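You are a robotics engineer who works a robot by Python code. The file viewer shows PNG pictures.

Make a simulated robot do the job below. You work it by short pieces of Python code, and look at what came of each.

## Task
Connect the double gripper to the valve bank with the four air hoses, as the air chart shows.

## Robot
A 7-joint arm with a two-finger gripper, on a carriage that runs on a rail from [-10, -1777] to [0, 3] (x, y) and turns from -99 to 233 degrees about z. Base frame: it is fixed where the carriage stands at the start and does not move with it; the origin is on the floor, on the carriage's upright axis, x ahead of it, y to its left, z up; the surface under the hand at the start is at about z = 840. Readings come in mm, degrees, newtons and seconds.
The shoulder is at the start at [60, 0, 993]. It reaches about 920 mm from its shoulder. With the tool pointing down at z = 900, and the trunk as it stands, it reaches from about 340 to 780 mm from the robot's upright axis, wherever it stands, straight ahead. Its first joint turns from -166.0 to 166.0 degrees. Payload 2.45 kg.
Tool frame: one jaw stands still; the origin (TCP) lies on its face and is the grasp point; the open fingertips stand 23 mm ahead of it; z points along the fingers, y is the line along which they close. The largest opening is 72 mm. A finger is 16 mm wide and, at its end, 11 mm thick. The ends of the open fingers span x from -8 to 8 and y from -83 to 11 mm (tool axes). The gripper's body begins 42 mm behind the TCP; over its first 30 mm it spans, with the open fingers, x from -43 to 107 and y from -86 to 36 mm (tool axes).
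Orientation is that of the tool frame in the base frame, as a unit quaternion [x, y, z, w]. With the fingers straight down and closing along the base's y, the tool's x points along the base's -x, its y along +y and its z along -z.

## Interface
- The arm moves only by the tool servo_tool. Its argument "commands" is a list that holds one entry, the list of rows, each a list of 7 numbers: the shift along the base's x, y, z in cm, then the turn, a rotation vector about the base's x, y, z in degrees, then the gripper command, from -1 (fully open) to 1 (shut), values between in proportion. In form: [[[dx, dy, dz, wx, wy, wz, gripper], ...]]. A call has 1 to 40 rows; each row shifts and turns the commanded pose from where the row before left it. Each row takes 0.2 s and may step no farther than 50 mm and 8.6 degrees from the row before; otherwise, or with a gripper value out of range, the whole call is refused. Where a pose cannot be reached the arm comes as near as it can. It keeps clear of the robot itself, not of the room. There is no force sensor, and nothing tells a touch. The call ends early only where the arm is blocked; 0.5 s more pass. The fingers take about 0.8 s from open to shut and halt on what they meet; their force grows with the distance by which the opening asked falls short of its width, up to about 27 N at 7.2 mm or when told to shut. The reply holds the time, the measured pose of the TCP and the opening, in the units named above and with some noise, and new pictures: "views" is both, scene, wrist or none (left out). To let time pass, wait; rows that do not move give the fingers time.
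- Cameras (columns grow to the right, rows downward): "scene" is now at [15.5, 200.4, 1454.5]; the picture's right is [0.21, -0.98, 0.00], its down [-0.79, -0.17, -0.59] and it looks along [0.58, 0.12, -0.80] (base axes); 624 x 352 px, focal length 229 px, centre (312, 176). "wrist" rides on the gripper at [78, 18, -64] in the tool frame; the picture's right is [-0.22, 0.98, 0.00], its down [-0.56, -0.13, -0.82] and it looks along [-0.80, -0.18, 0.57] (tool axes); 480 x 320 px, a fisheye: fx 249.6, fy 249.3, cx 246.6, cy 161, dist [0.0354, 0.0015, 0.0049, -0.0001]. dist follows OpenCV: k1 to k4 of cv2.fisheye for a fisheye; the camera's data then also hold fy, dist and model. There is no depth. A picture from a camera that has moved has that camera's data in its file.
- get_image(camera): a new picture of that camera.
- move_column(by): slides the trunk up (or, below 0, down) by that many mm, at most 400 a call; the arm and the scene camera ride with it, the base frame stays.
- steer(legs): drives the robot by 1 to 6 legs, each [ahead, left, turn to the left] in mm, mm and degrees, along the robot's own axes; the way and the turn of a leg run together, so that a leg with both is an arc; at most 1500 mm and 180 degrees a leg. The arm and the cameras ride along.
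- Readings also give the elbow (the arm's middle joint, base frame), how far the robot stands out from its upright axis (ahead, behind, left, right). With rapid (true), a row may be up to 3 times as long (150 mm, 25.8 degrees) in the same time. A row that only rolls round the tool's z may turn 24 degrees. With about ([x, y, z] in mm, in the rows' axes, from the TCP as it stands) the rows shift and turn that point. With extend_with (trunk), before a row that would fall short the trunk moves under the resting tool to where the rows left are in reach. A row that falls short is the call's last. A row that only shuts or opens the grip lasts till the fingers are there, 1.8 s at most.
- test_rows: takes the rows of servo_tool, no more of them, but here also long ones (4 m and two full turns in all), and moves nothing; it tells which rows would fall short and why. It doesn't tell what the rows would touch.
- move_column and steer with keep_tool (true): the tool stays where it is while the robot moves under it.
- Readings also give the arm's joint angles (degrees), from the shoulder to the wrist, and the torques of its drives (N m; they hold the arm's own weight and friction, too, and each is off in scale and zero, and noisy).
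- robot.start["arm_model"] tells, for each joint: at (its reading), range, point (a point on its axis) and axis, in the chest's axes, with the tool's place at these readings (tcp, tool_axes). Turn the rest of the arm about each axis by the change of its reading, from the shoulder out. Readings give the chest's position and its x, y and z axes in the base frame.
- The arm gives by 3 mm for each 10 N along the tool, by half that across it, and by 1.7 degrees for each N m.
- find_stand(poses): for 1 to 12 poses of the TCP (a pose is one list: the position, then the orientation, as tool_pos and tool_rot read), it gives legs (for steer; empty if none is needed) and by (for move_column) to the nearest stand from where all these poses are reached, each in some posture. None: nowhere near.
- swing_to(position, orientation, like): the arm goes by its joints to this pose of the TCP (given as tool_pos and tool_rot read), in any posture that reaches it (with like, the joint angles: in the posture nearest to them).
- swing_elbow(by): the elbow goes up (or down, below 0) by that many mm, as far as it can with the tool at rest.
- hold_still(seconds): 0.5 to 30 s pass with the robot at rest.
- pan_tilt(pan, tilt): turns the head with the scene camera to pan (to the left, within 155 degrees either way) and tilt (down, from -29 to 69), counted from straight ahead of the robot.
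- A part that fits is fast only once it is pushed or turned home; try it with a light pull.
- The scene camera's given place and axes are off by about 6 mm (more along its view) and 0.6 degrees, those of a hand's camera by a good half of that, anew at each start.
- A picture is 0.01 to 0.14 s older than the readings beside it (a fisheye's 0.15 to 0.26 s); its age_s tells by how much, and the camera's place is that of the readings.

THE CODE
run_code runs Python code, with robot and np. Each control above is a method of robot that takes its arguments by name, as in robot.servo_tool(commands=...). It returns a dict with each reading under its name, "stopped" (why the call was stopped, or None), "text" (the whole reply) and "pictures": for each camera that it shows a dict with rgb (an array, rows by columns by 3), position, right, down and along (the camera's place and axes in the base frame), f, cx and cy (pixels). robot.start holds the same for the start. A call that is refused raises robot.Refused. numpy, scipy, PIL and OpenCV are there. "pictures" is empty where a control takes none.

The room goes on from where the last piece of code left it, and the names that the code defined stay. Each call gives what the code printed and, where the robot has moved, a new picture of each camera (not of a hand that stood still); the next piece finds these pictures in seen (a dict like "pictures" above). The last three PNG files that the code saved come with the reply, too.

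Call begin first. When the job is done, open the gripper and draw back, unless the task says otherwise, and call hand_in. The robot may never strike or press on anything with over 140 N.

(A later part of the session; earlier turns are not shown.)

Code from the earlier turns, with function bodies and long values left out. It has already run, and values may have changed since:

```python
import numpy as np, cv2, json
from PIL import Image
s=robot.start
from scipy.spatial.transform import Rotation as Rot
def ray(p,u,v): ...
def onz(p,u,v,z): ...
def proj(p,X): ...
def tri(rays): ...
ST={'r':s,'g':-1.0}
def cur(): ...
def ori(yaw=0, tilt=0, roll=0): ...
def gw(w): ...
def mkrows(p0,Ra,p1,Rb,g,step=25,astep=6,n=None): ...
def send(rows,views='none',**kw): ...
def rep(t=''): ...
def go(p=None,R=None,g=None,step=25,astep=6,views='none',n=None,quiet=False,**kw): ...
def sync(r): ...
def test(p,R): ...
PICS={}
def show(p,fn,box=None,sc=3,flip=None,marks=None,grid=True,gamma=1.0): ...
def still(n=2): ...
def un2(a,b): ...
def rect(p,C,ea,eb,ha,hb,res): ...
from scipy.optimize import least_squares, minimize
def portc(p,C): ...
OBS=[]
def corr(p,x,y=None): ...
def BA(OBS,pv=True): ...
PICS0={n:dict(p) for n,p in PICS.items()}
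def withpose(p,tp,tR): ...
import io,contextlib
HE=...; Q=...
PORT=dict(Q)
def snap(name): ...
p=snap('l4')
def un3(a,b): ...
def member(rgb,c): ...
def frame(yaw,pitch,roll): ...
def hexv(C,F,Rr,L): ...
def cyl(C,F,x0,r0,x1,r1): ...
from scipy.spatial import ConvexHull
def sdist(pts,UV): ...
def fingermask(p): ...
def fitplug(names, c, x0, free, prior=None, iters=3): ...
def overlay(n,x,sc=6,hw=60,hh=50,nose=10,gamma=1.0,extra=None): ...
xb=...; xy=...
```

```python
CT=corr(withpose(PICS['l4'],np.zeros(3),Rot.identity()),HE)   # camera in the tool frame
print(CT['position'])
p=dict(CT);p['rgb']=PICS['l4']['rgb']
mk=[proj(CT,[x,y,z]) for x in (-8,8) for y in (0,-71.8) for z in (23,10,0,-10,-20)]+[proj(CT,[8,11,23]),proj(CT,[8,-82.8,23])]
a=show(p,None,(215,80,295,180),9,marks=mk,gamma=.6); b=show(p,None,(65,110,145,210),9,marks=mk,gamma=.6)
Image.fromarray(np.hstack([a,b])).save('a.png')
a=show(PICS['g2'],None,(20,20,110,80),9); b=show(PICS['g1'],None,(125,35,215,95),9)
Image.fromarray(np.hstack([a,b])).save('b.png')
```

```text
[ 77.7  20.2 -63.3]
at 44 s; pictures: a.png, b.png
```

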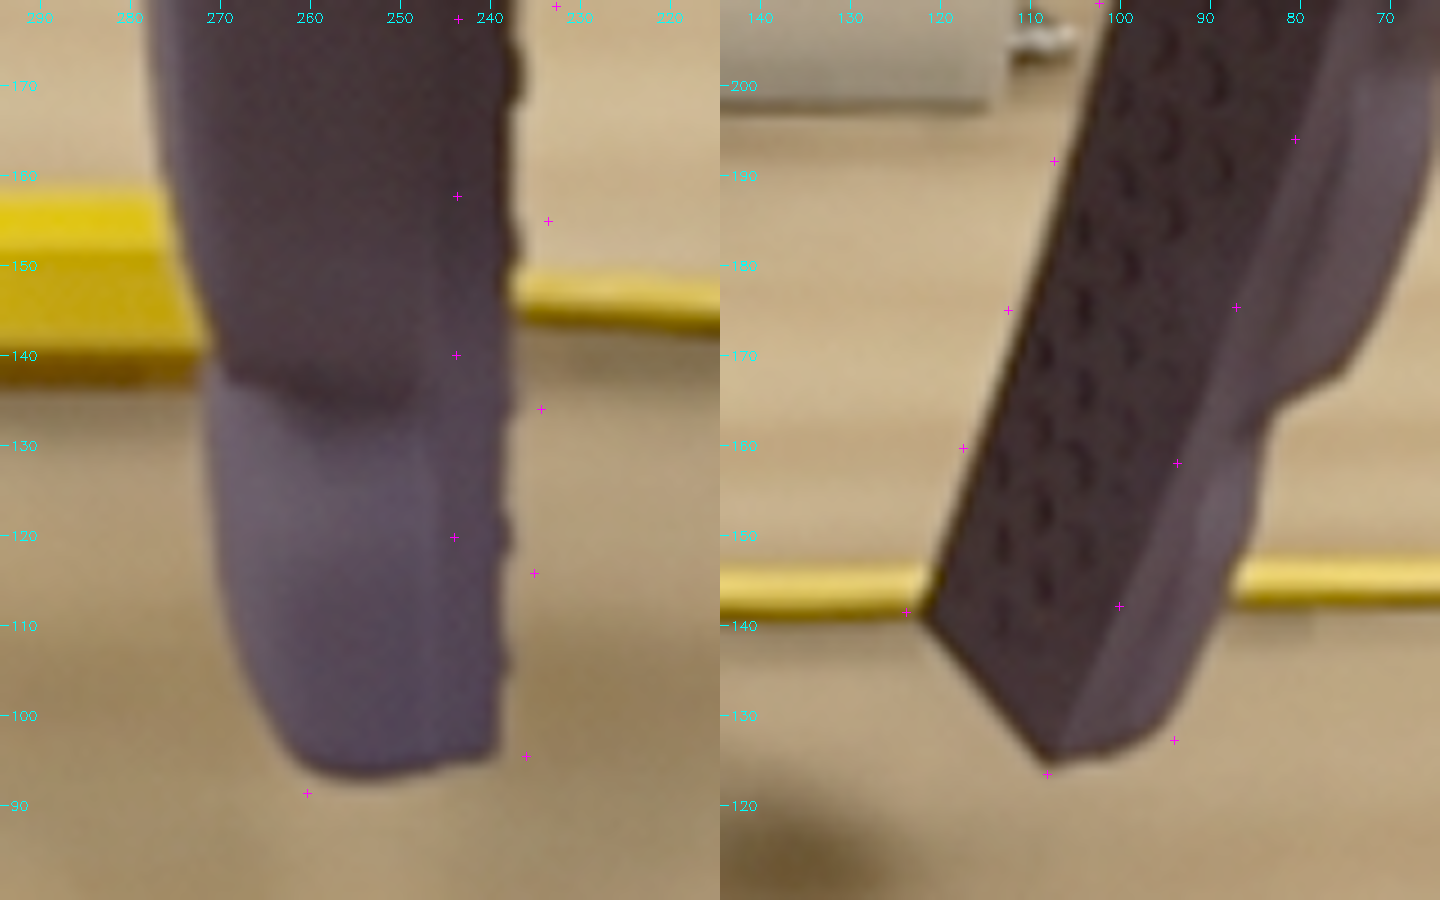

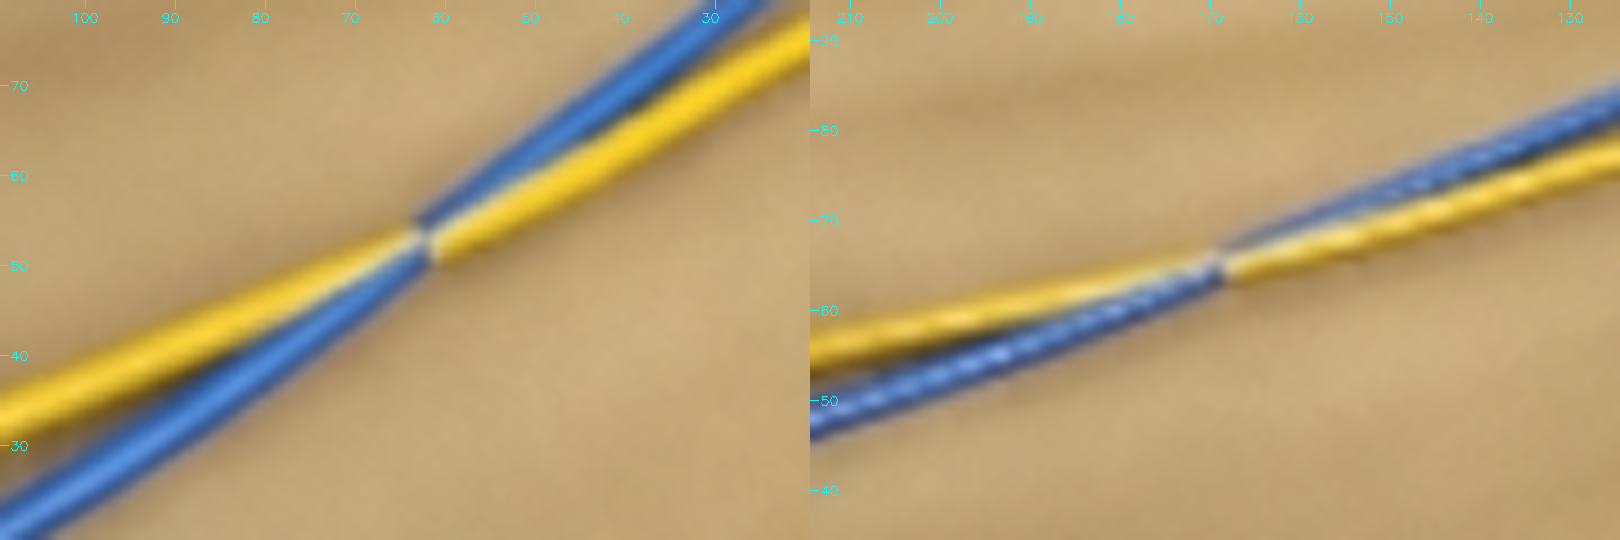

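```python
for k,l in dict(vTL=[('g5',1211,853),('v3',606,873),('v6',1143,267)],vTR=[('g5',1297,843),('v3',689,880),('v6',1219,279)],vBR=[('g5',1294,919),('v3',684,955),('v6',1204,337)],
 btn=[('g5',1249,843),('v3',652,861),('v6',1188,256)],
 manTR=[('g5',1319,925),('v3',702,966),('v6',1226,348)],manBR=[('g5',1336,1060),('v3',673,1105),('v6',1210,469)],
 triL=[('v8',1306,1030),('v6',1522,397),('g3',1129,294)],triR=[('v6',1680,420),('v7',714,952)],
 Acorner=[('v8',1248,970),('g3',1067,226),('v6',1480,312)],gTL=[('g3',1067,311),('v8',1245,1046),('g2',329,238)]).items():
    X,e=tri([ray(PICS[n],*un2(a,b)) for n,a,b in l]); print(k,X,np.array(e))
with np.printoptions(precision=2):
  for n in ['l1','l2','l4']:
    print(n,*fitplug([n],'b',[461,499,846.5,97,0,0,7.5,27],[0,1,3,6,7]))
  for n in ['l1','l2']:
    print(n,*fitplug([n],'y',[548,527,846.5,83,0,0,7.5,27],[0,1,3,6,7]))
```

```text
vTL [616.8 387.2 946.5] [1.4 2.  1.5]
vTR [640.8 361.  941.2] [2.9 3.5 1.7]
vBR [643.4 363.1 911.7] [0.4 0.6 0.2]
btn [668.1 380.7 939.6] [0.3 0.4 0.4]
manTR [663.5 354.7 899.9] [0.4 0.4 0.4]
manBR [657.7 354.8 830.1] [0.4 0.3 0.3]
triL [646.7 205.6 909.6] [0.3 0.3 0. ]
triR [644.5  90.3 909.9] [0.3 0.3]
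Acorner [668.4 232.6 937.7] [4.2 3.5 5.2]
gTL [645.7 232.7 907.7] [0.8 1.1 1.7]
l1 [460.96 498.86 846.5   97.53   0.     0.     7.11  25.28] 0.08839182630008569
l2 [461.65 499.83 846.5   97.82   0.     0.     7.68  25.39] 0.06799103301095986
l4 [461.96 498.68 846.5   97.86   0.     0.     7.61  26.05] 0.0773495499221635
l1 [547.8  527.06 846.5   87.     0.     0.     7.45  20.85] 0.11153995653692565
l2 [550.43 527.45 846.5   87.19   0.     0.     6.91  24.62] 0.10220781856453542
at 44 s; pictures: none, as the robot has not moved
```

```python
TILT=22; ZAX=846.5; PR,PL=7.5,26.0
def settle(p,R=None,g=None,tol=0.35,nmax=3,quiet=False):
    p=np.array(p,float)
    off=cur()[0]-ST['cp']
    if np.linalg.norm(off)>5: off=np.zeros(3)
    go(p-off,R,g,quiet=True,step=15)
    for i in range(nmax):
        e=p-cur()[0]
        if np.linalg.norm(e)<tol or np.linalg.norm(e)>5: break
        go(ST['cp']+e,quiet=True)
    if not quiet: rep('settle res %s'%(cur()[0]-p))
def grasp_pose(x,lat,up=0,back=0,grip=-3.0):
    # x: plug fit; lat: distance of the plug axis from the fixed jaw; grip: contact centre along the plug
    yaw=x[3]; d=np.array([np.cos(np.radians(yaw)),np.sin(np.radians(yaw)),0]); l=np.array([-d[1],d[0],0])
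    p=np.array([x[0],x[1],ZAX])+d*(grip-7.2-back)+l*lat+np.array([0,0,18.8+up])
    return p,ori(yaw,TILT)
def look(name,c,x0,fn='a.png'):
    p=snap(name); x,e=fitplug([name],c,[x0[0],x0[1],ZAX,x0[3],0,0,PR,PL],[0,1,3])
    with np.printoptions(precision=2): print(name,x,round(e,3),'in tool',p['tR'].inv().apply(x[:3]-p['tp']))
    if fn: Image.fromarray(np.hstack([show(p,None,sc=2),overlay(name,x,8,50,40)])).save(fn)
    return x
go([500,505,915]); 
x=np.array([549,527,ZAX,87,0,0,PR,PL])
pp,R=grasp_pose(x,20,35,5); print(pp,test(pp,R))
go(pp+[-20,-10,15],R,gw(40)); go(pp)
x=look('yL0','y',x)
```

```text
pos [499.1 502.7 913.4] err [-0.9 -2.3 -1.6] rerr [-0.1  0.2  0.3] w 71.8 q [-52.   53.5  -4.7  62.9 -18.6  70.5  19.2] t 44.5
[528.2 512.9 900.3] every row is in reach
 pos [508.2 501.8 913.8] err [-0.  -1.1 -1.5] rerr [-0.1  0.1  0. ] w 39.8 q [-29.7  51.5  27.3  75.4 -22.   46.7 -48.2] t 47.7
 pos [527.4 511.  899. ] err [-0.8 -1.9 -1.3] rerr [-0.1  0.1  0. ] w 39.8 q [-30.3  55.6  26.8  69.  -23.1  49.4 -50.3] t 48.5
yL0 [548.03 526.28 846.5   86.91   0.     0.     7.5   26.  ] 0.226 in tool [  4.25 -19.98  54.72]
at 49 s; pictures: scene, wrist, a.png
```

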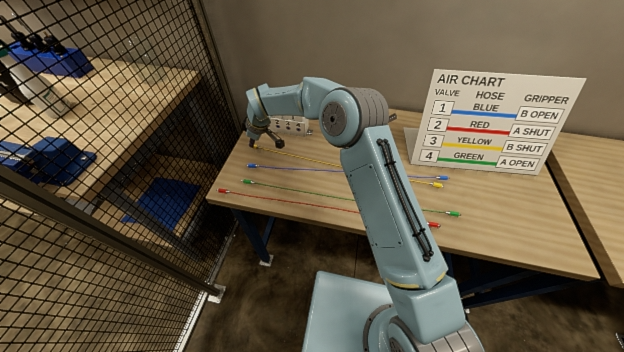

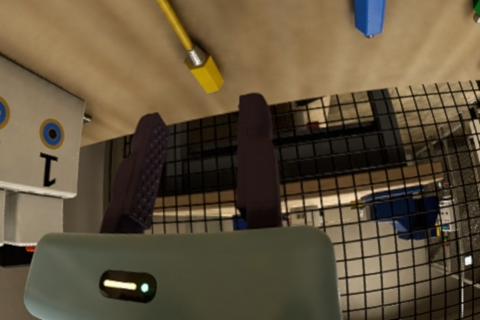

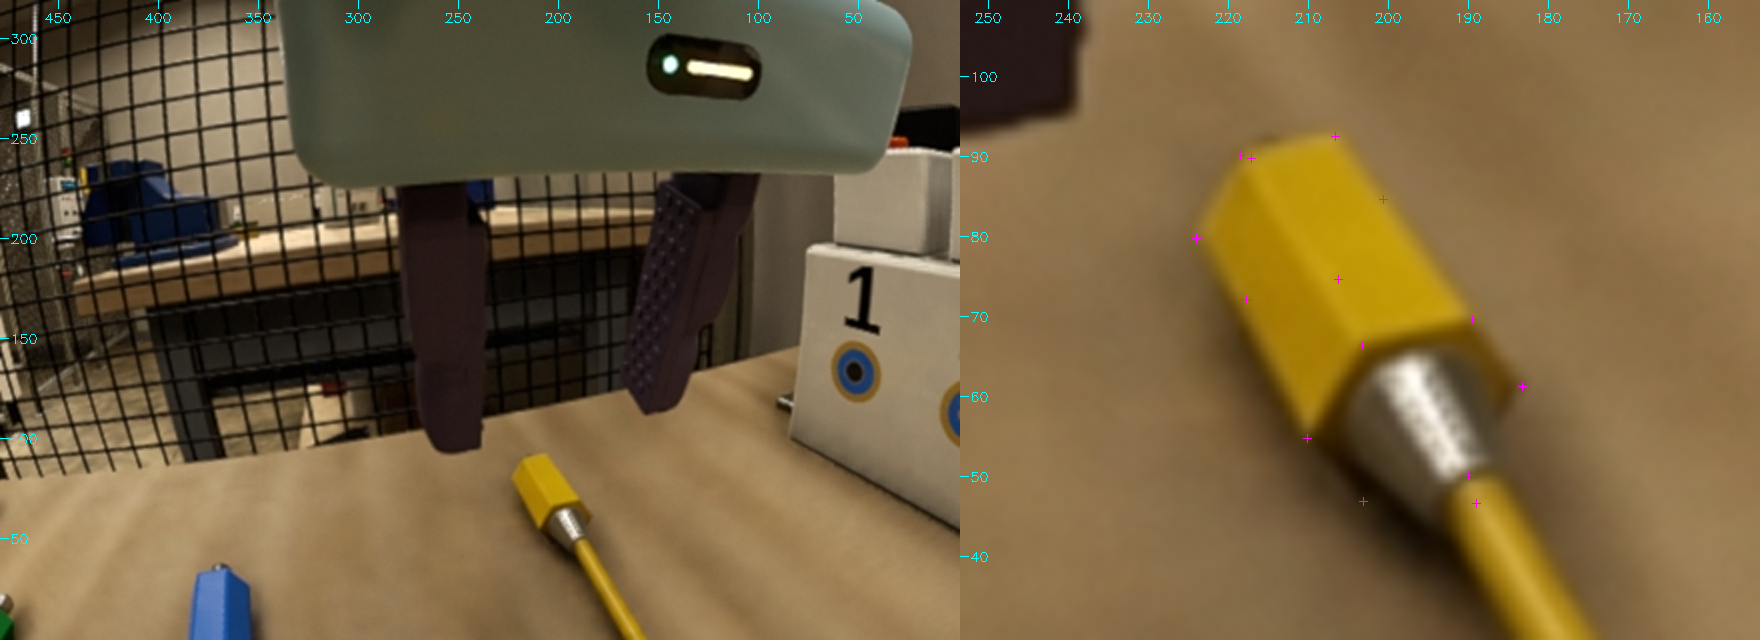

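```python
pp,R=grasp_pose(x,20,4); settle(pp,R)
x1=look('yL1','y',x)
for i in range(7):
    r=go(ST['cp']+[0,0,-1],quiet=True); print(ST['cp'],cur()[0],r['joint torques'])
x2=look('yL2','y',x,'b.png')
```

```text
settle res [-1.2  0.  -0.4] pos [526.3 517.2 868.9] err [-2.2 -1.3 -2.2] rerr [-0.1  0.   0.1] w 39.8 q [-31.2  58.2  26.3  68.9 -22.9  46.4 -49.2] t 51.4
yL1 [548.49 526.2  846.5   84.84   0.     0.     7.5   26.  ] 0.27 in tool [ -0.96 -21.6   24.75]
[528.5 518.5 870.1] [526.2 515.9 868.9] [-0.17, -30.6, 4.29, -7.26, 0.12, -0.46, 0.01]
[528.5 518.5 869.1] [527.7 516.1 867.7] [-0.51, -30.51, 3.92, -7.21, 0.08, -0.46, 0.02]
[528.5 518.5 868.1] [526.2 517.3 865.6] [-0.46, -30.73, 3.79, -7.59, 0.02, -0.42, 0.02]
[528.5 518.5 867.1] [527.  516.8 865.7] [-0.38, -30.75, 4.34, -7.51, 0.06, -0.37, -0.02]
[528.5 518.5 866.1] [527.  516.8 865.2] [-1.32, -30.12, 4.12, -6.54, 0.11, -0.22, -0.01]
[528.5 518.5 865.1] [526.9 516.7 865.2] [-0.29, -27.16, 3.74, -5.62, 0.08, -0.25, 0.02]
[528.5 518.5 864.1] [526.9 516.7 865.2] [-0.39, -25.9, 3.3, -5.23, 0.03, -0.18, 0.04]
yL2 [549.13 527.43 846.5   84.33   0.     0.     7.5   26.  ] 0.262 in tool [ -3.95 -21.61  21.83]
at 55 s; pictures: scene, wrist, a.png, b.png
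```

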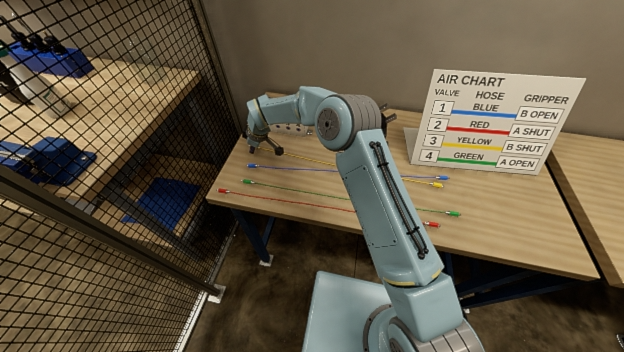

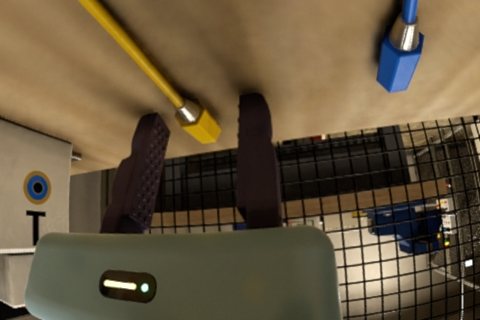

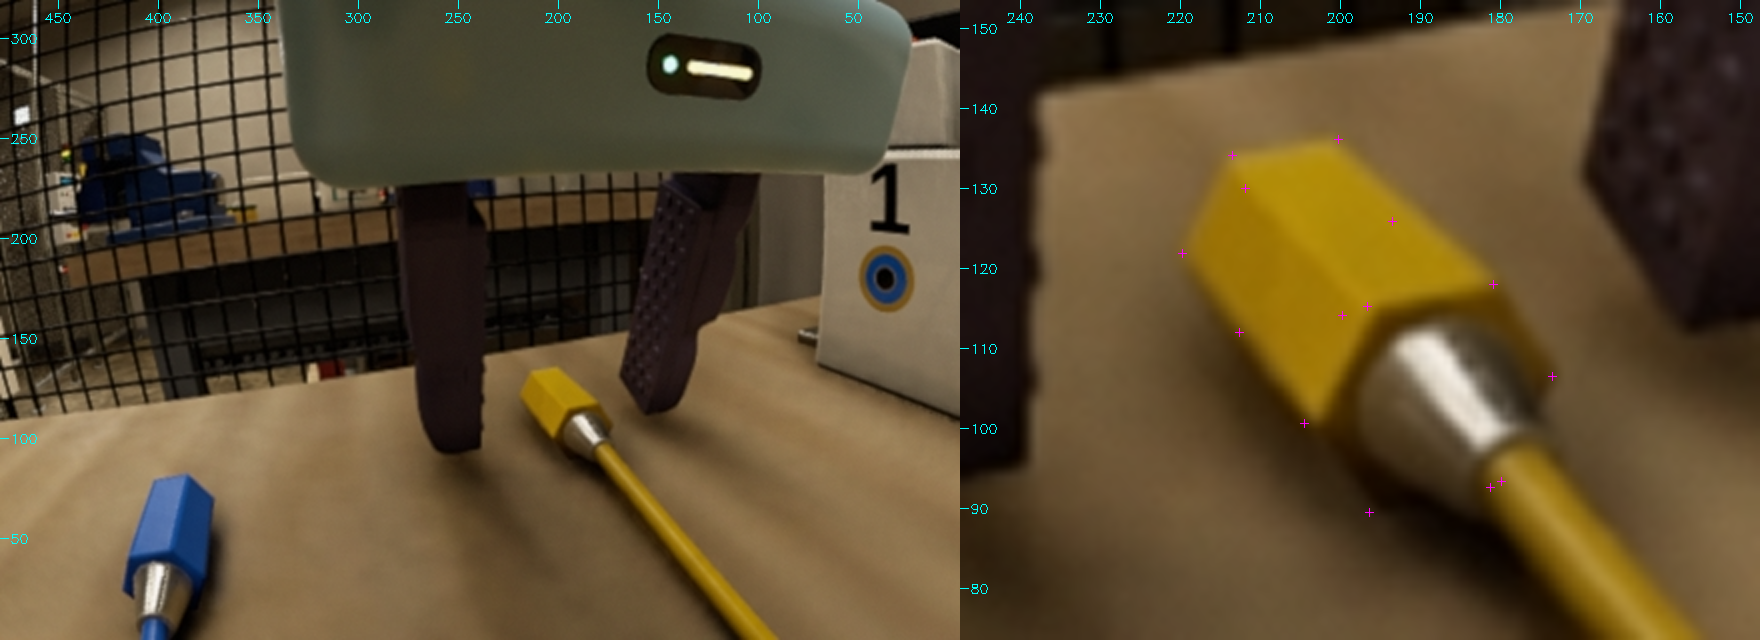

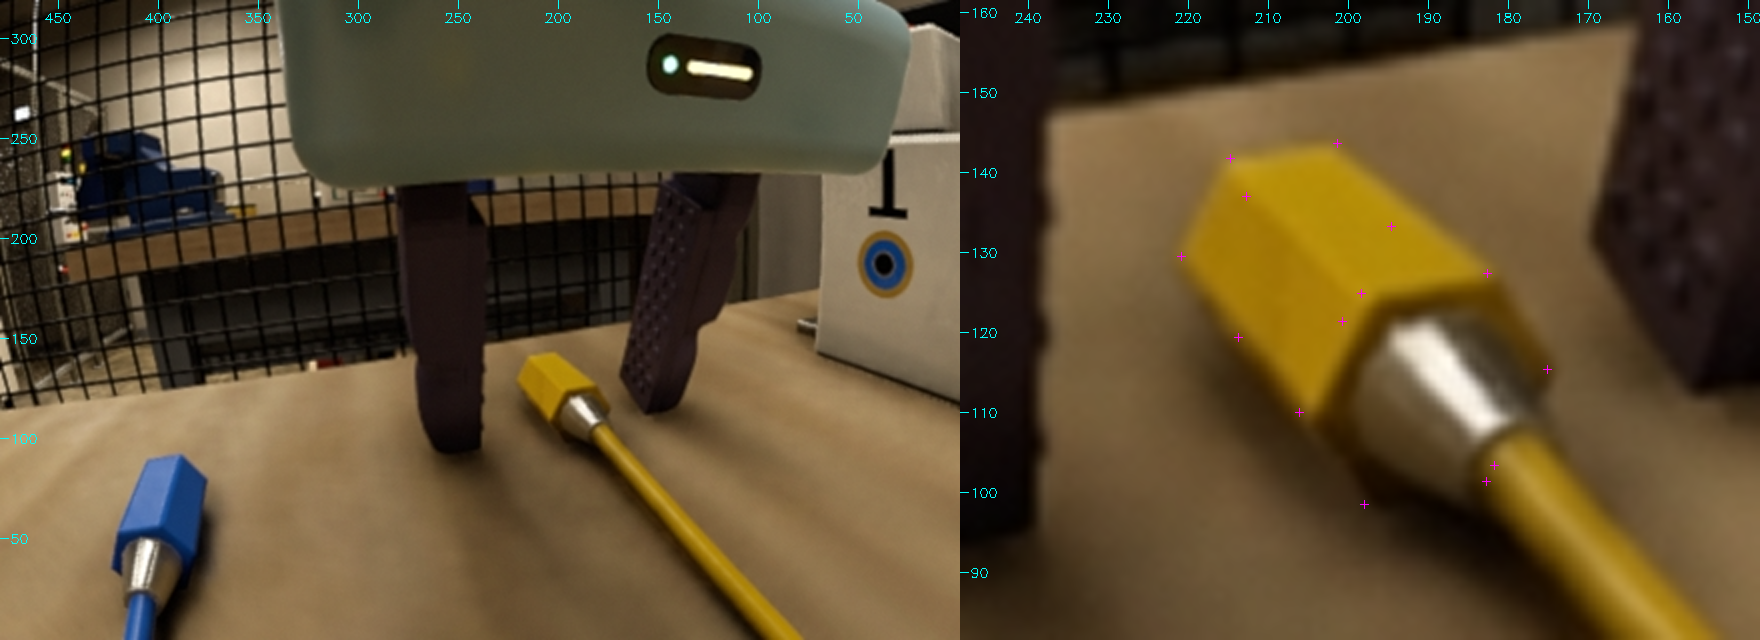

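```python
def axes(yaw):
    d=np.array([np.cos(np.radians(yaw)),np.sin(np.radians(yaw)),0]); return d,np.array([-d[1],d[0],0])
go(ST['cp']+[0,0,3.2],quiet=True)
d,l=axes(85.5)
rel=x2[:3]-PICS['yL2']['tp']; print(rel@d,rel@l)
go(ST['cp']+l*(rel@l+8.6)+d*(rel@d-10.2),ori(85.5,TILT),gw(26),step=5)
p=snap('yL3'); print(ST['r']['joint torques'])
for w in (20,16,12,8,4,0): r=go(g=gw(w),quiet=True); print(w,r['width'])
still(2); p=snap('yL4'); rep()
Image.fromarray(np.hstack([show(PICS[n],None,(170,70,290,190),7) for n in ('yL3','yL4')])).save('a.png')
```

```text
12.43707825138069 -21.32145292209928
 pos [540.5 519.6 864.3] err [-0.8 -0.2 -3. ] rerr [-0.   0.1  0.3] w 26.0 q [-31.3  59.8  25.7  65.7 -23.2  47.9 -49.5] t 56.8
[-0.37, -31.33, 3.98, -7.29, 0.1, -0.42, 0.02]
20 19.9
16 15.8
12 14.1
8 13.8
4 13.8
0 13.8
 pos [540.4 519.4 864.3] err [-0.9 -0.4 -3. ] rerr [-0.2 -0.1  0.4] w 13.8 q [-31.3  59.8  25.7  65.8 -23.2  47.7 -49.5] t 61.4
at 61 s; pictures: scene, wrist, a.png
```

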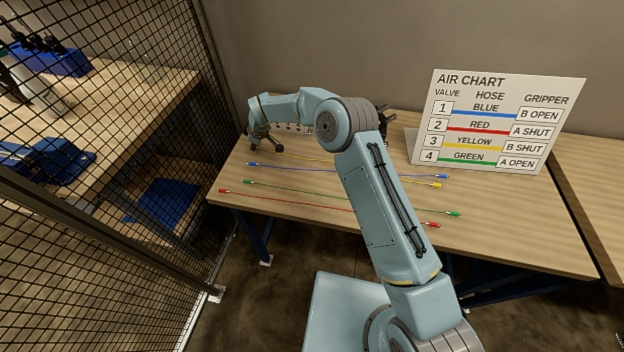

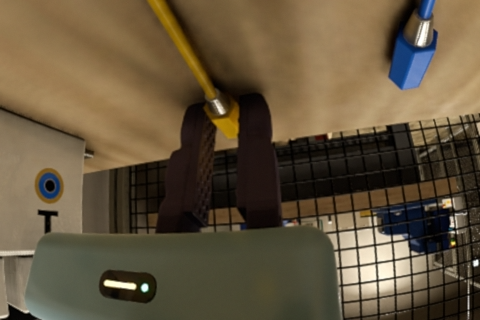

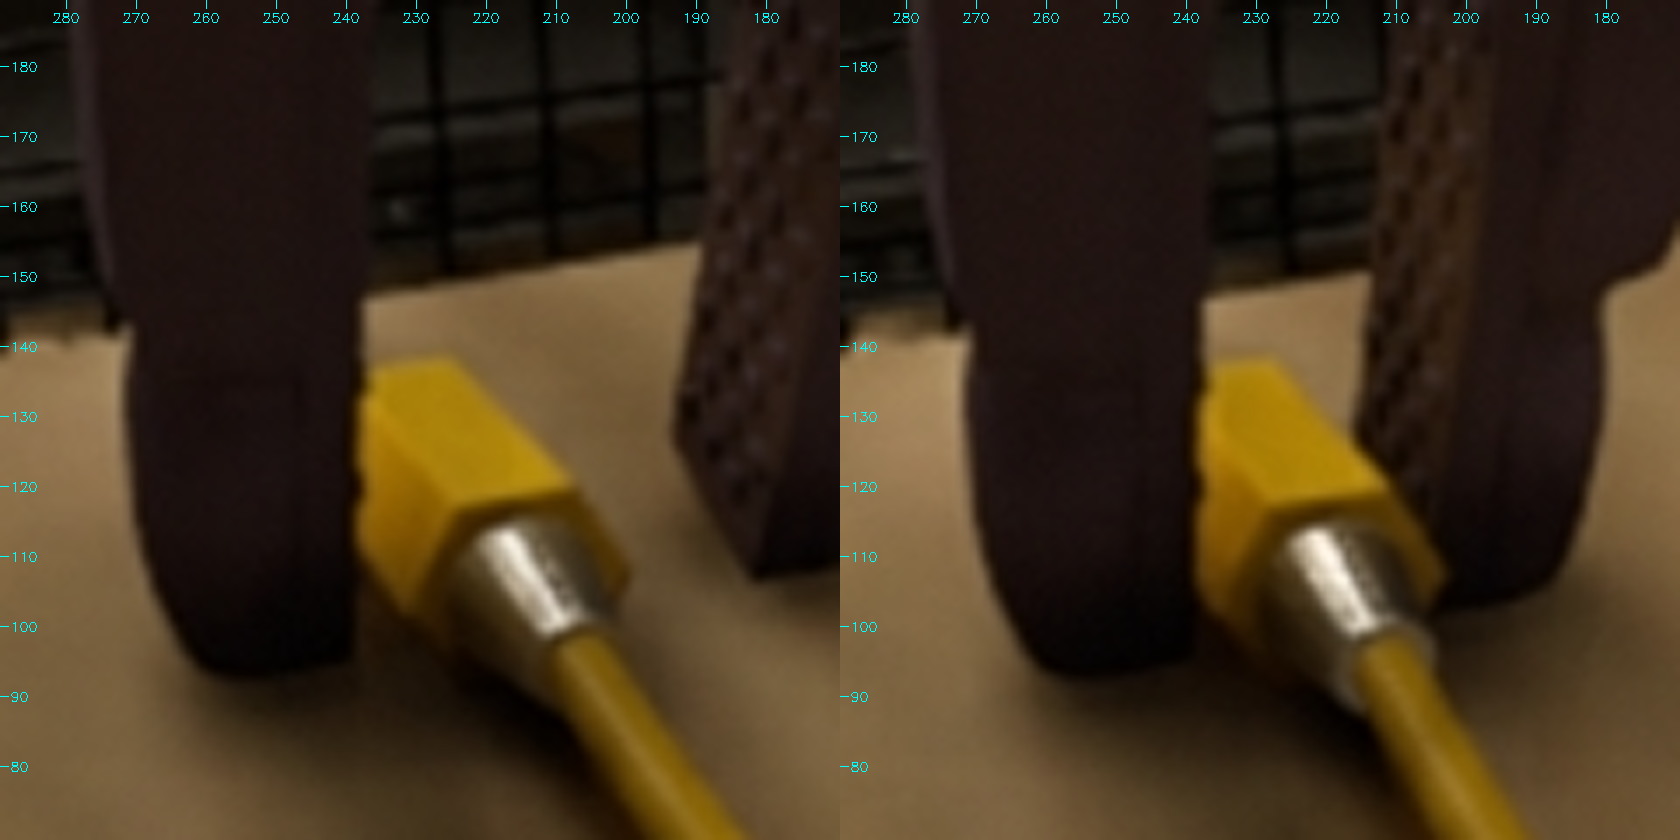

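```python
go(ST['cp']+[0,-5,30],step=10); p=snap('yL5')
tgt=np.array([575,419,895.])
print(test(tgt,ori(0,TILT)))
go([545,470,897],ori(50,TILT),step=12,astep=5)
go(tgt,ori(0,TILT),step=12,astep=5); still(2); p=snap('yL6')
Image.fromarray(np.hstack([show(PICS[n],None,(170,70,290,190),7) for n in ('yL5','yL6')])).save('a.png')
show(p,'b.png')
```

```text
pos [539.5 512.6 895.8] err [-1.8 -2.2 -1.5] rerr [-0.2 -0.1  0.4] w 13.8 q [-30.6  56.9  26.1  66.3 -23.3  50.6 -50.5] t 62.6
every row is in reach
 pos [545.2 469.3 895.9] err [ 0.2 -0.7 -1.1] rerr [-0.   0.1  0.2] w 13.8 q [-38.5  48.5   8.4  80.1 -15.8  34.7 -10.8] t 64.8
 pos [574.2 418.7 892.6] err [-0.8 -0.3 -2.4] rerr [-0. -0.  0.] w 13.8 q [-54.3  50.6 -19.8  78.7 -10.7  42.1  32.6] t 67.6
at 68 s; pictures: scene, wrist, a.png, b.png
```

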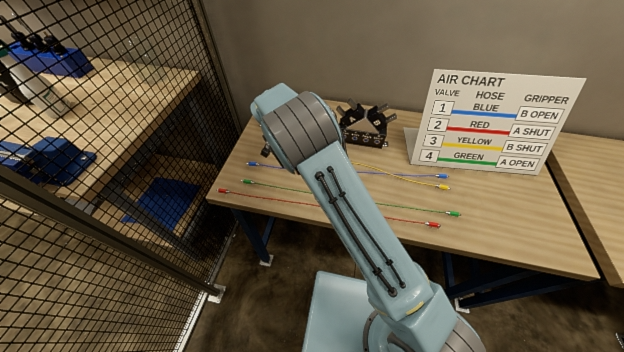

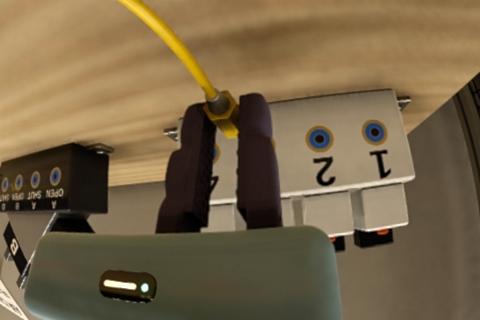

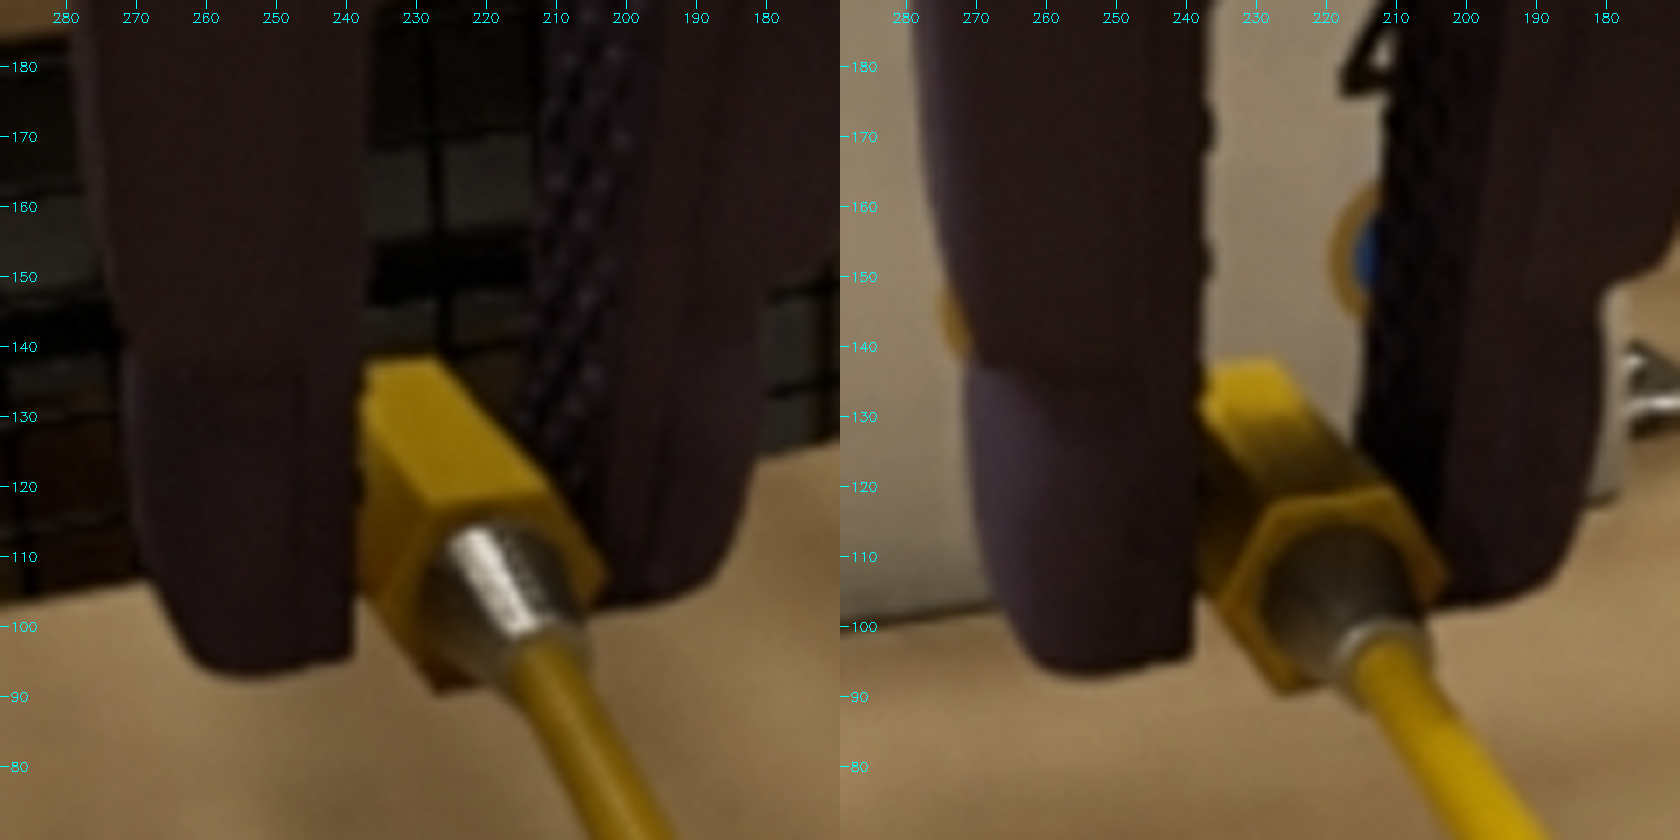

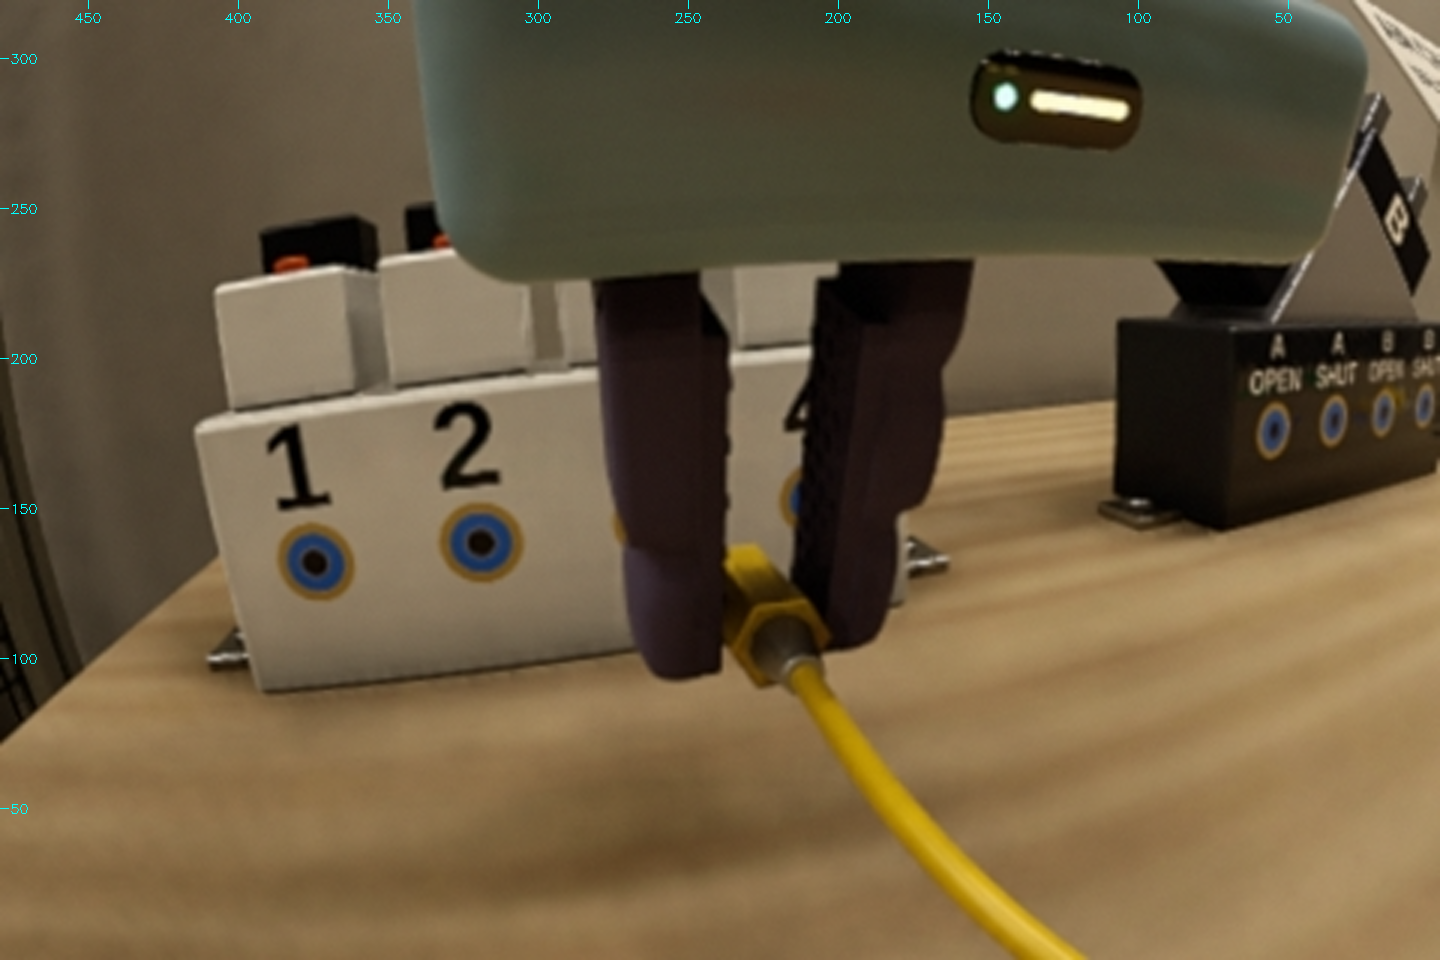

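```python
from scipy.ndimage import map_coordinates, gaussian_filter
def handcam(p):
    q=corr(withpose(p,np.zeros(3),ori(0,TILT)),HE); return q
def vis_edges(p,x):
    F=frame(*x[3:6]); v=hexv(x[:3],F,x[6],x[7]); cam=F.inv().apply(p['position']-x[:3])
    a=np.radians(np.arange(6)*60+30); side=(cam[1]*np.cos(a)+cam[2]*np.sin(a))>x[6]*.866
    front=cam[0]>x[7]/2; rear=cam[0]<-x[7]/2; E=[]
    for i in range(6):
        j=(i+1)%6
        if side[i] or front: E.append((i,j))
        if side[i] or rear: E.append((6+i,6+j))
        if side[i] or side[i-1]: E.append((i,6+i))
    return E
def edgefit(cams,x0,free,prior=None,held=False,rng=(3,2,1.5,1.2),dbg=None):
    x=np.array(x0,float); free=list(free)
    ims=[np.stack([gaussian_filter(np.sqrt(p['rgb'][...,k].astype(float)+4),0.5) for k in range(3)],-1) for p in cams]
    for rg in rng:
        D=[]
        for p,im in zip(cams,ims):
            F=frame(*x[3:6]); v=hexv(x[:3],F,x[6],x[7]); cone=proj(p,cyl(x[:3],F,-x[7]/2,5.2,-x[7]/2-10,3.0)); hose=proj(p,cyl(x[:3],F,-x[7]/2-10,3,-x[7]/2-30,3.0))
            for i,j in vis_edges(p,x):
                A,B=proj(p,v[i]),proj(p,v[j]); n=int(np.linalg.norm(A-B)/1.2)
                if n<3: continue
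                t=np.linspace(0.15,0.85,n); X=v[i]+t[:,None]*(v[j]-v[i]); uv=proj(p,X)
                nr=np.array([B[1]-A[1],A[0]-B[0]]);nr/=np.linalg.norm(nr)
                ok=(sdist(cone,uv)>1.5)&(sdist(hose,uv)>1.5)&~((uv[:,0]>235.5)&(uv[:,0]<283)&(uv[:,1]>90))&(uv[:,1]>4)&(uv[:,0]>4)&(uv[:,0]<475)
                if ok.sum()<2: continue
                s_=np.arange(-rg-.5,rg+.51,0.25)
                for tt,u in zip(t[ok],uv[ok]):
                    pts=u+s_[:,None]*nr
                    pr=np.stack([map_coordinates(im[...,k],[pts[:,1],pts[:,0]],order=1) for k in range(3)],-1)
                    g=np.linalg.norm(pr[4:]-pr[:-4],axis=1); sm=s_[2:-2]; k=g.argmax()
                    if k in(0,len(g)-1) or g[k]<0.35: continue
                    w=np.clip(g-0.6*g[k],0,None); w[np.abs(sm-sm[k])>1.1]=0
                    D.append((p,i,j,tt,u+nr*(w@sm/w.sum()),nr,min(1,g[k]/1.2)))
        def res(z):
            y=x.copy();y[free]=z; v=hexv(y[:3],frame(*y[3:6]),y[6],y[7])
            r=np.array([(proj(p,v[i]+t*(v[j]-v[i]))-m)@nr*w/0.5 for p,i,j,t,m,nr,w in D])
            r=np.sign(r)*np.sqrt(2*(np.sqrt(1+r*r)-1))
            return np.r_[r,prior(y)] if prior else r
        r=least_squares(res,x[free]); x[free]=r.x
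    if dbg is not None: dbg.extend([d[4] for d in D if d[0] is cams[0]])
    return x,np.sqrt(np.mean(r.fun[:len(D)]**2))*.5,len(D)
def wire(p,x,box=(185,75,265,155),sc=10,gamma=.7,pts=()):
    c=show(p,None,box,sc,gamma=gamma); x0,y0,x1,y1=box
    T=lambda u:(int(round(c.shape[1]-1-((u[0]-x0+.5)*sc-.5))),int(round(c.shape[0]-1-((u[1]-y0+.5)*sc-.5))))
    uv=proj(p,hexv(x[:3],frame(*x[3:6]),x[6],x[7]))
    for i,j in vis_edges(p,x): cv2.line(c,T(uv[i]),T(uv[j]),(255,0,255),1)
    for u in pts: cv2.circle(c,T(u),2,(0,255,255),-1)
    return c
h=[handcam(PICS[n]) for n in ('yL6','yL5')]
with np.printoptions(precision=2):
    dbg=[]
    xa,e,n=edgefit(h,[10.2,-7.2,-18.5,0,0,0,7.3,26],[0,2,4,5,6,7],dbg=dbg); print(xa,e,n)
    print(*edgefit(h,xa,[0,1,2,3,4,5,7]))
    print(*edgefit(h,xa,[0,1,2,4,5,7]))
    xb=xa.copy();xb[4]=0
    print(*edgefit(h,xb,[0,1,2,5,7]))
    for nm in ('yL1','yL2'):
        print(nm,*edgefit([PICS[nm]],x2,[0,1,3,6,7]))
    print('l4',*edgefit([PICS['l4']],[462,498.7,846.5,97.8,0,0,7.5,26],[0,1,3,6,7]))
    print('l2',*edgefit([PICS['l2']],[461.6,499.8,846.5,97.8,0,0,7.5,26],[0,1,3,6,7]))
    print('l1',*edgefit([PICS['l1']],[461,498.8,846.5,97.8,0,0,7.5,26],[0,1,3,6,7]))
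Image.fromarray(np.hstack([wire(h[0],xa,pts=dbg),wire(h[1],xa)])).save('a.png')
```

```text
[ 10.74  -7.2  -19.61   0.    -0.53   0.44   7.69  25.25] 0.2997899100470812 178
[  9.56  -6.8  -19.11   1.3    0.66   0.82   7.69  23.77] 0.2947640998622746 179
[ 10.73  -7.2  -19.61   0.    -0.53   0.44   7.69  25.25] 0.2999368400002146 178
[ 10.4   -7.18 -19.47   0.     0.     0.15   7.69  24.62] 0.2938190082917062 176
yL1 [548.42 525.42 846.5   86.34   0.     0.     7.29  24.86] 0.24213348273540214 153
yL2 [548.98 526.19 846.5   85.94   0.     0.     7.34  25.13] 0.2704637151169319 148
l4 [462.72 494.68 846.5   97.12   0.     0.     7.43  34.26] 0.2668926406266322 257
l2 [461.85 498.58 846.5   97.77   0.     0.     7.46  27.92] 0.2455714502997197 145
l1 [461.05 498.8  846.5   97.67   0.     0.     7.1   25.44] 0.3134193899686631 171
at 68 s; pictures: a.png
```

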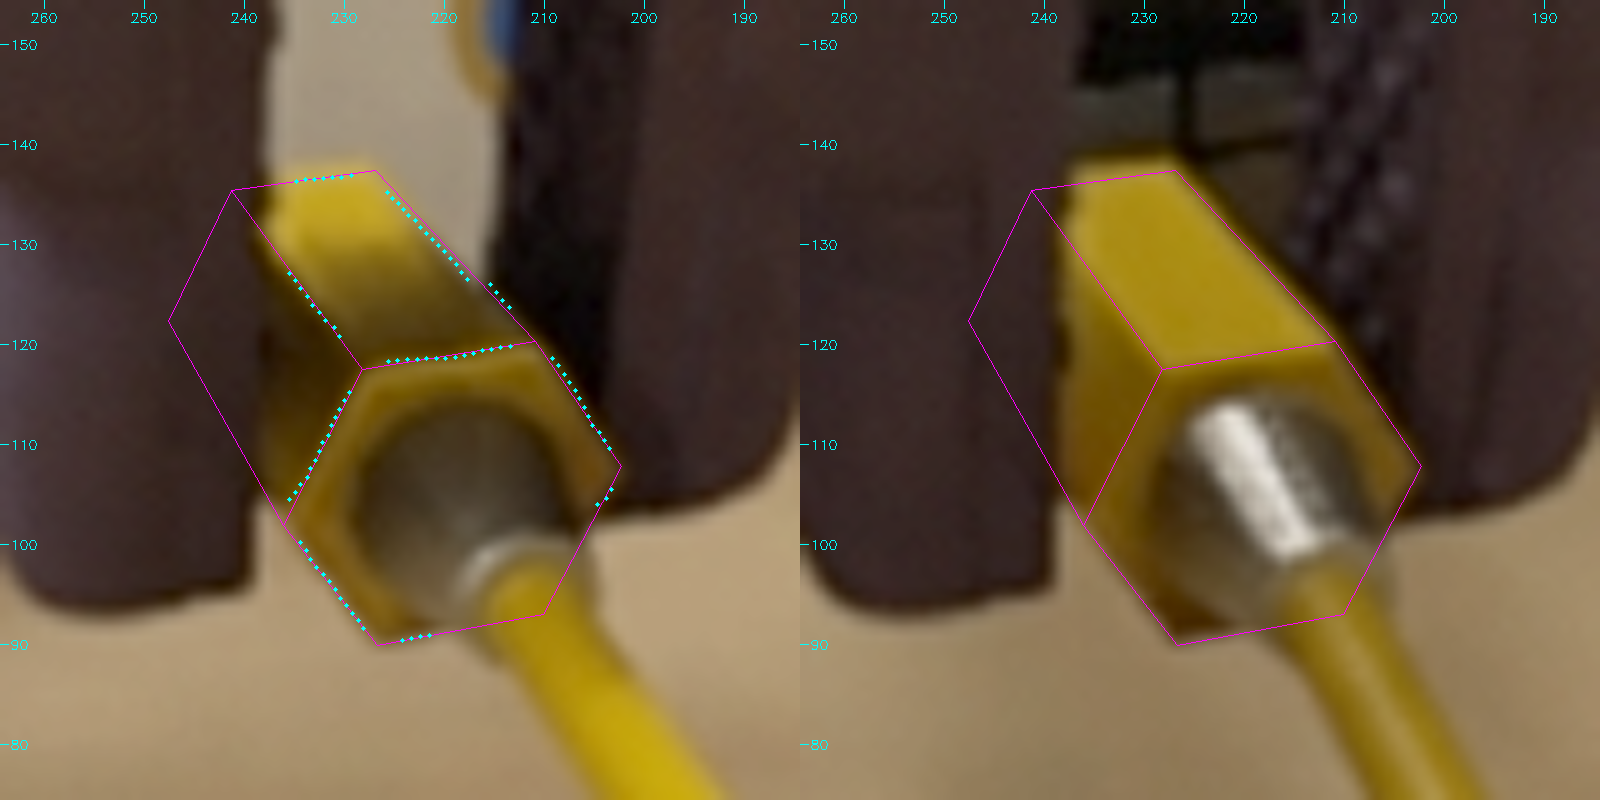

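```python
PR,PL=7.45,25.5
AM=s['arm_model']
def jac(r):
    q=np.array(r['joint angles'])-np.array(AM['at']); T=Rot.identity(); t=np.zeros(3); ax=[];pt=[]
    for i in range(7):
        a=T.apply(AM['axis'][i]); p=T.apply(AM['point'][i])+t; ax.append(a);pt.append(p)
        Rq=Rot.from_rotvec(a*q[i],degrees=True); T=Rq*T; t=Rq.apply(t-p)+p
    tcp=T.apply(AM['tcp'])+t
    return np.array([np.cross(a,tcp-p)/1000 for a,p in zip(ax,pt)])
def force(r,t0):
    return -np.linalg.lstsq(jac(r),np.array(r['joint torques'])-t0,rcond=None)[0]
def locate(p,skip=(),verbose=False):
    ob=[]
    for k,C in PORT.items():
        if k in skip or np.linalg.norm(C-p['position'])>330: continue
        dv=(C-p['position']); 
        if dv[0]/np.linalg.norm(dv)<0.5: continue
        o=portc(p,C)
        if o is not None and o[1]<0.07 and np.abs(o[2]).max()<4: ob.append((k,o[0]))
    def pose(y): return p['tp']+y[:3],Rot.from_rotvec(y[3:],degrees=True)*p['tR']
    def res(y):
        c=corr(withpose(p,*pose(y)),HE)
        return np.r_[np.ravel([(proj(c,PORT[k])-uv)/(0.15 if k[0]==CURB[0] else 0.6) for k,uv in ob]),y[:3]/1.0,y[3:]/0.12]
    r=least_squares(res,np.zeros(6))
    if verbose:
        with np.printoptions(precision=2): print('  ports',[k for k,_ in ob],'corr',r.x,'cost',round(r.cost,1))
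    return pose(r.x)
CURB=['V']
def tipof(tp,tR,hx):
    Rh=tR*ori(0,TILT).inv()
    return tp+Rh.apply(hx[:3]+frame(*hx[3:6]).apply([PL/2+10,0,0]))
USED=[]
def align(name,port,hx,gap,n=3,tol=0.3):
    CURB[0]=port[0]
    for i in range(n+1):
        p=snap(name); tp,tR=locate(p,USED+[port],True); e=tipof(tp,tR,hx)-PORT[port]
        with np.printoptions(precision=2): print('tip-port',e,'cp',ST['cp'],'rot',(tR*ori(0,TILT).inv()).as_rotvec(degrees=True))
        e[0]+=gap
        if np.abs(e[1:]).max()<tol or i==n: break
        go(ST['cp']-e,quiet=True,step=5)
    return e
hx=np.array([9.6,-6.9,-19.05,0,0,0,PR,PL])
pp=PORT['V3']-tipof(np.zeros(3),ori(0,TILT),hx)+[-8,0,0]
go(pp-(cur()[0]-ST['cp']),step=10)
align('a','V3',hx,4)
show(PICS['a'],'a.png')
```

```text
pos [600.4 424.1 893.2] err [-2.3 -2.  -1.5] rerr [-0.  -0.   0.1] w 13.8 q [-51.7  53.9 -18.9  71.2 -11.4  46.5  29.8] t 69.4
  ports ['V1', 'V2'] corr [ 0.49  0.73 -0.76  0.    0.01 -0.01] cost 0.8
tip-port [-9.15 -1.3   0.17] cp [602.74 426.13 894.68] rot [ 0.   -0.01 -0.01]
  ports ['V1', 'V2'] corr [-0.2   1.08 -0.59  0.06  0.01 -0.01] cost 1.2
tip-port [-3.43  0.17 -0.15] cp [607.9  427.43 894.5 ] rot [-0.07 -0.01  0.08]
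at 71 s; pictures: scene, wrist, a.png
```

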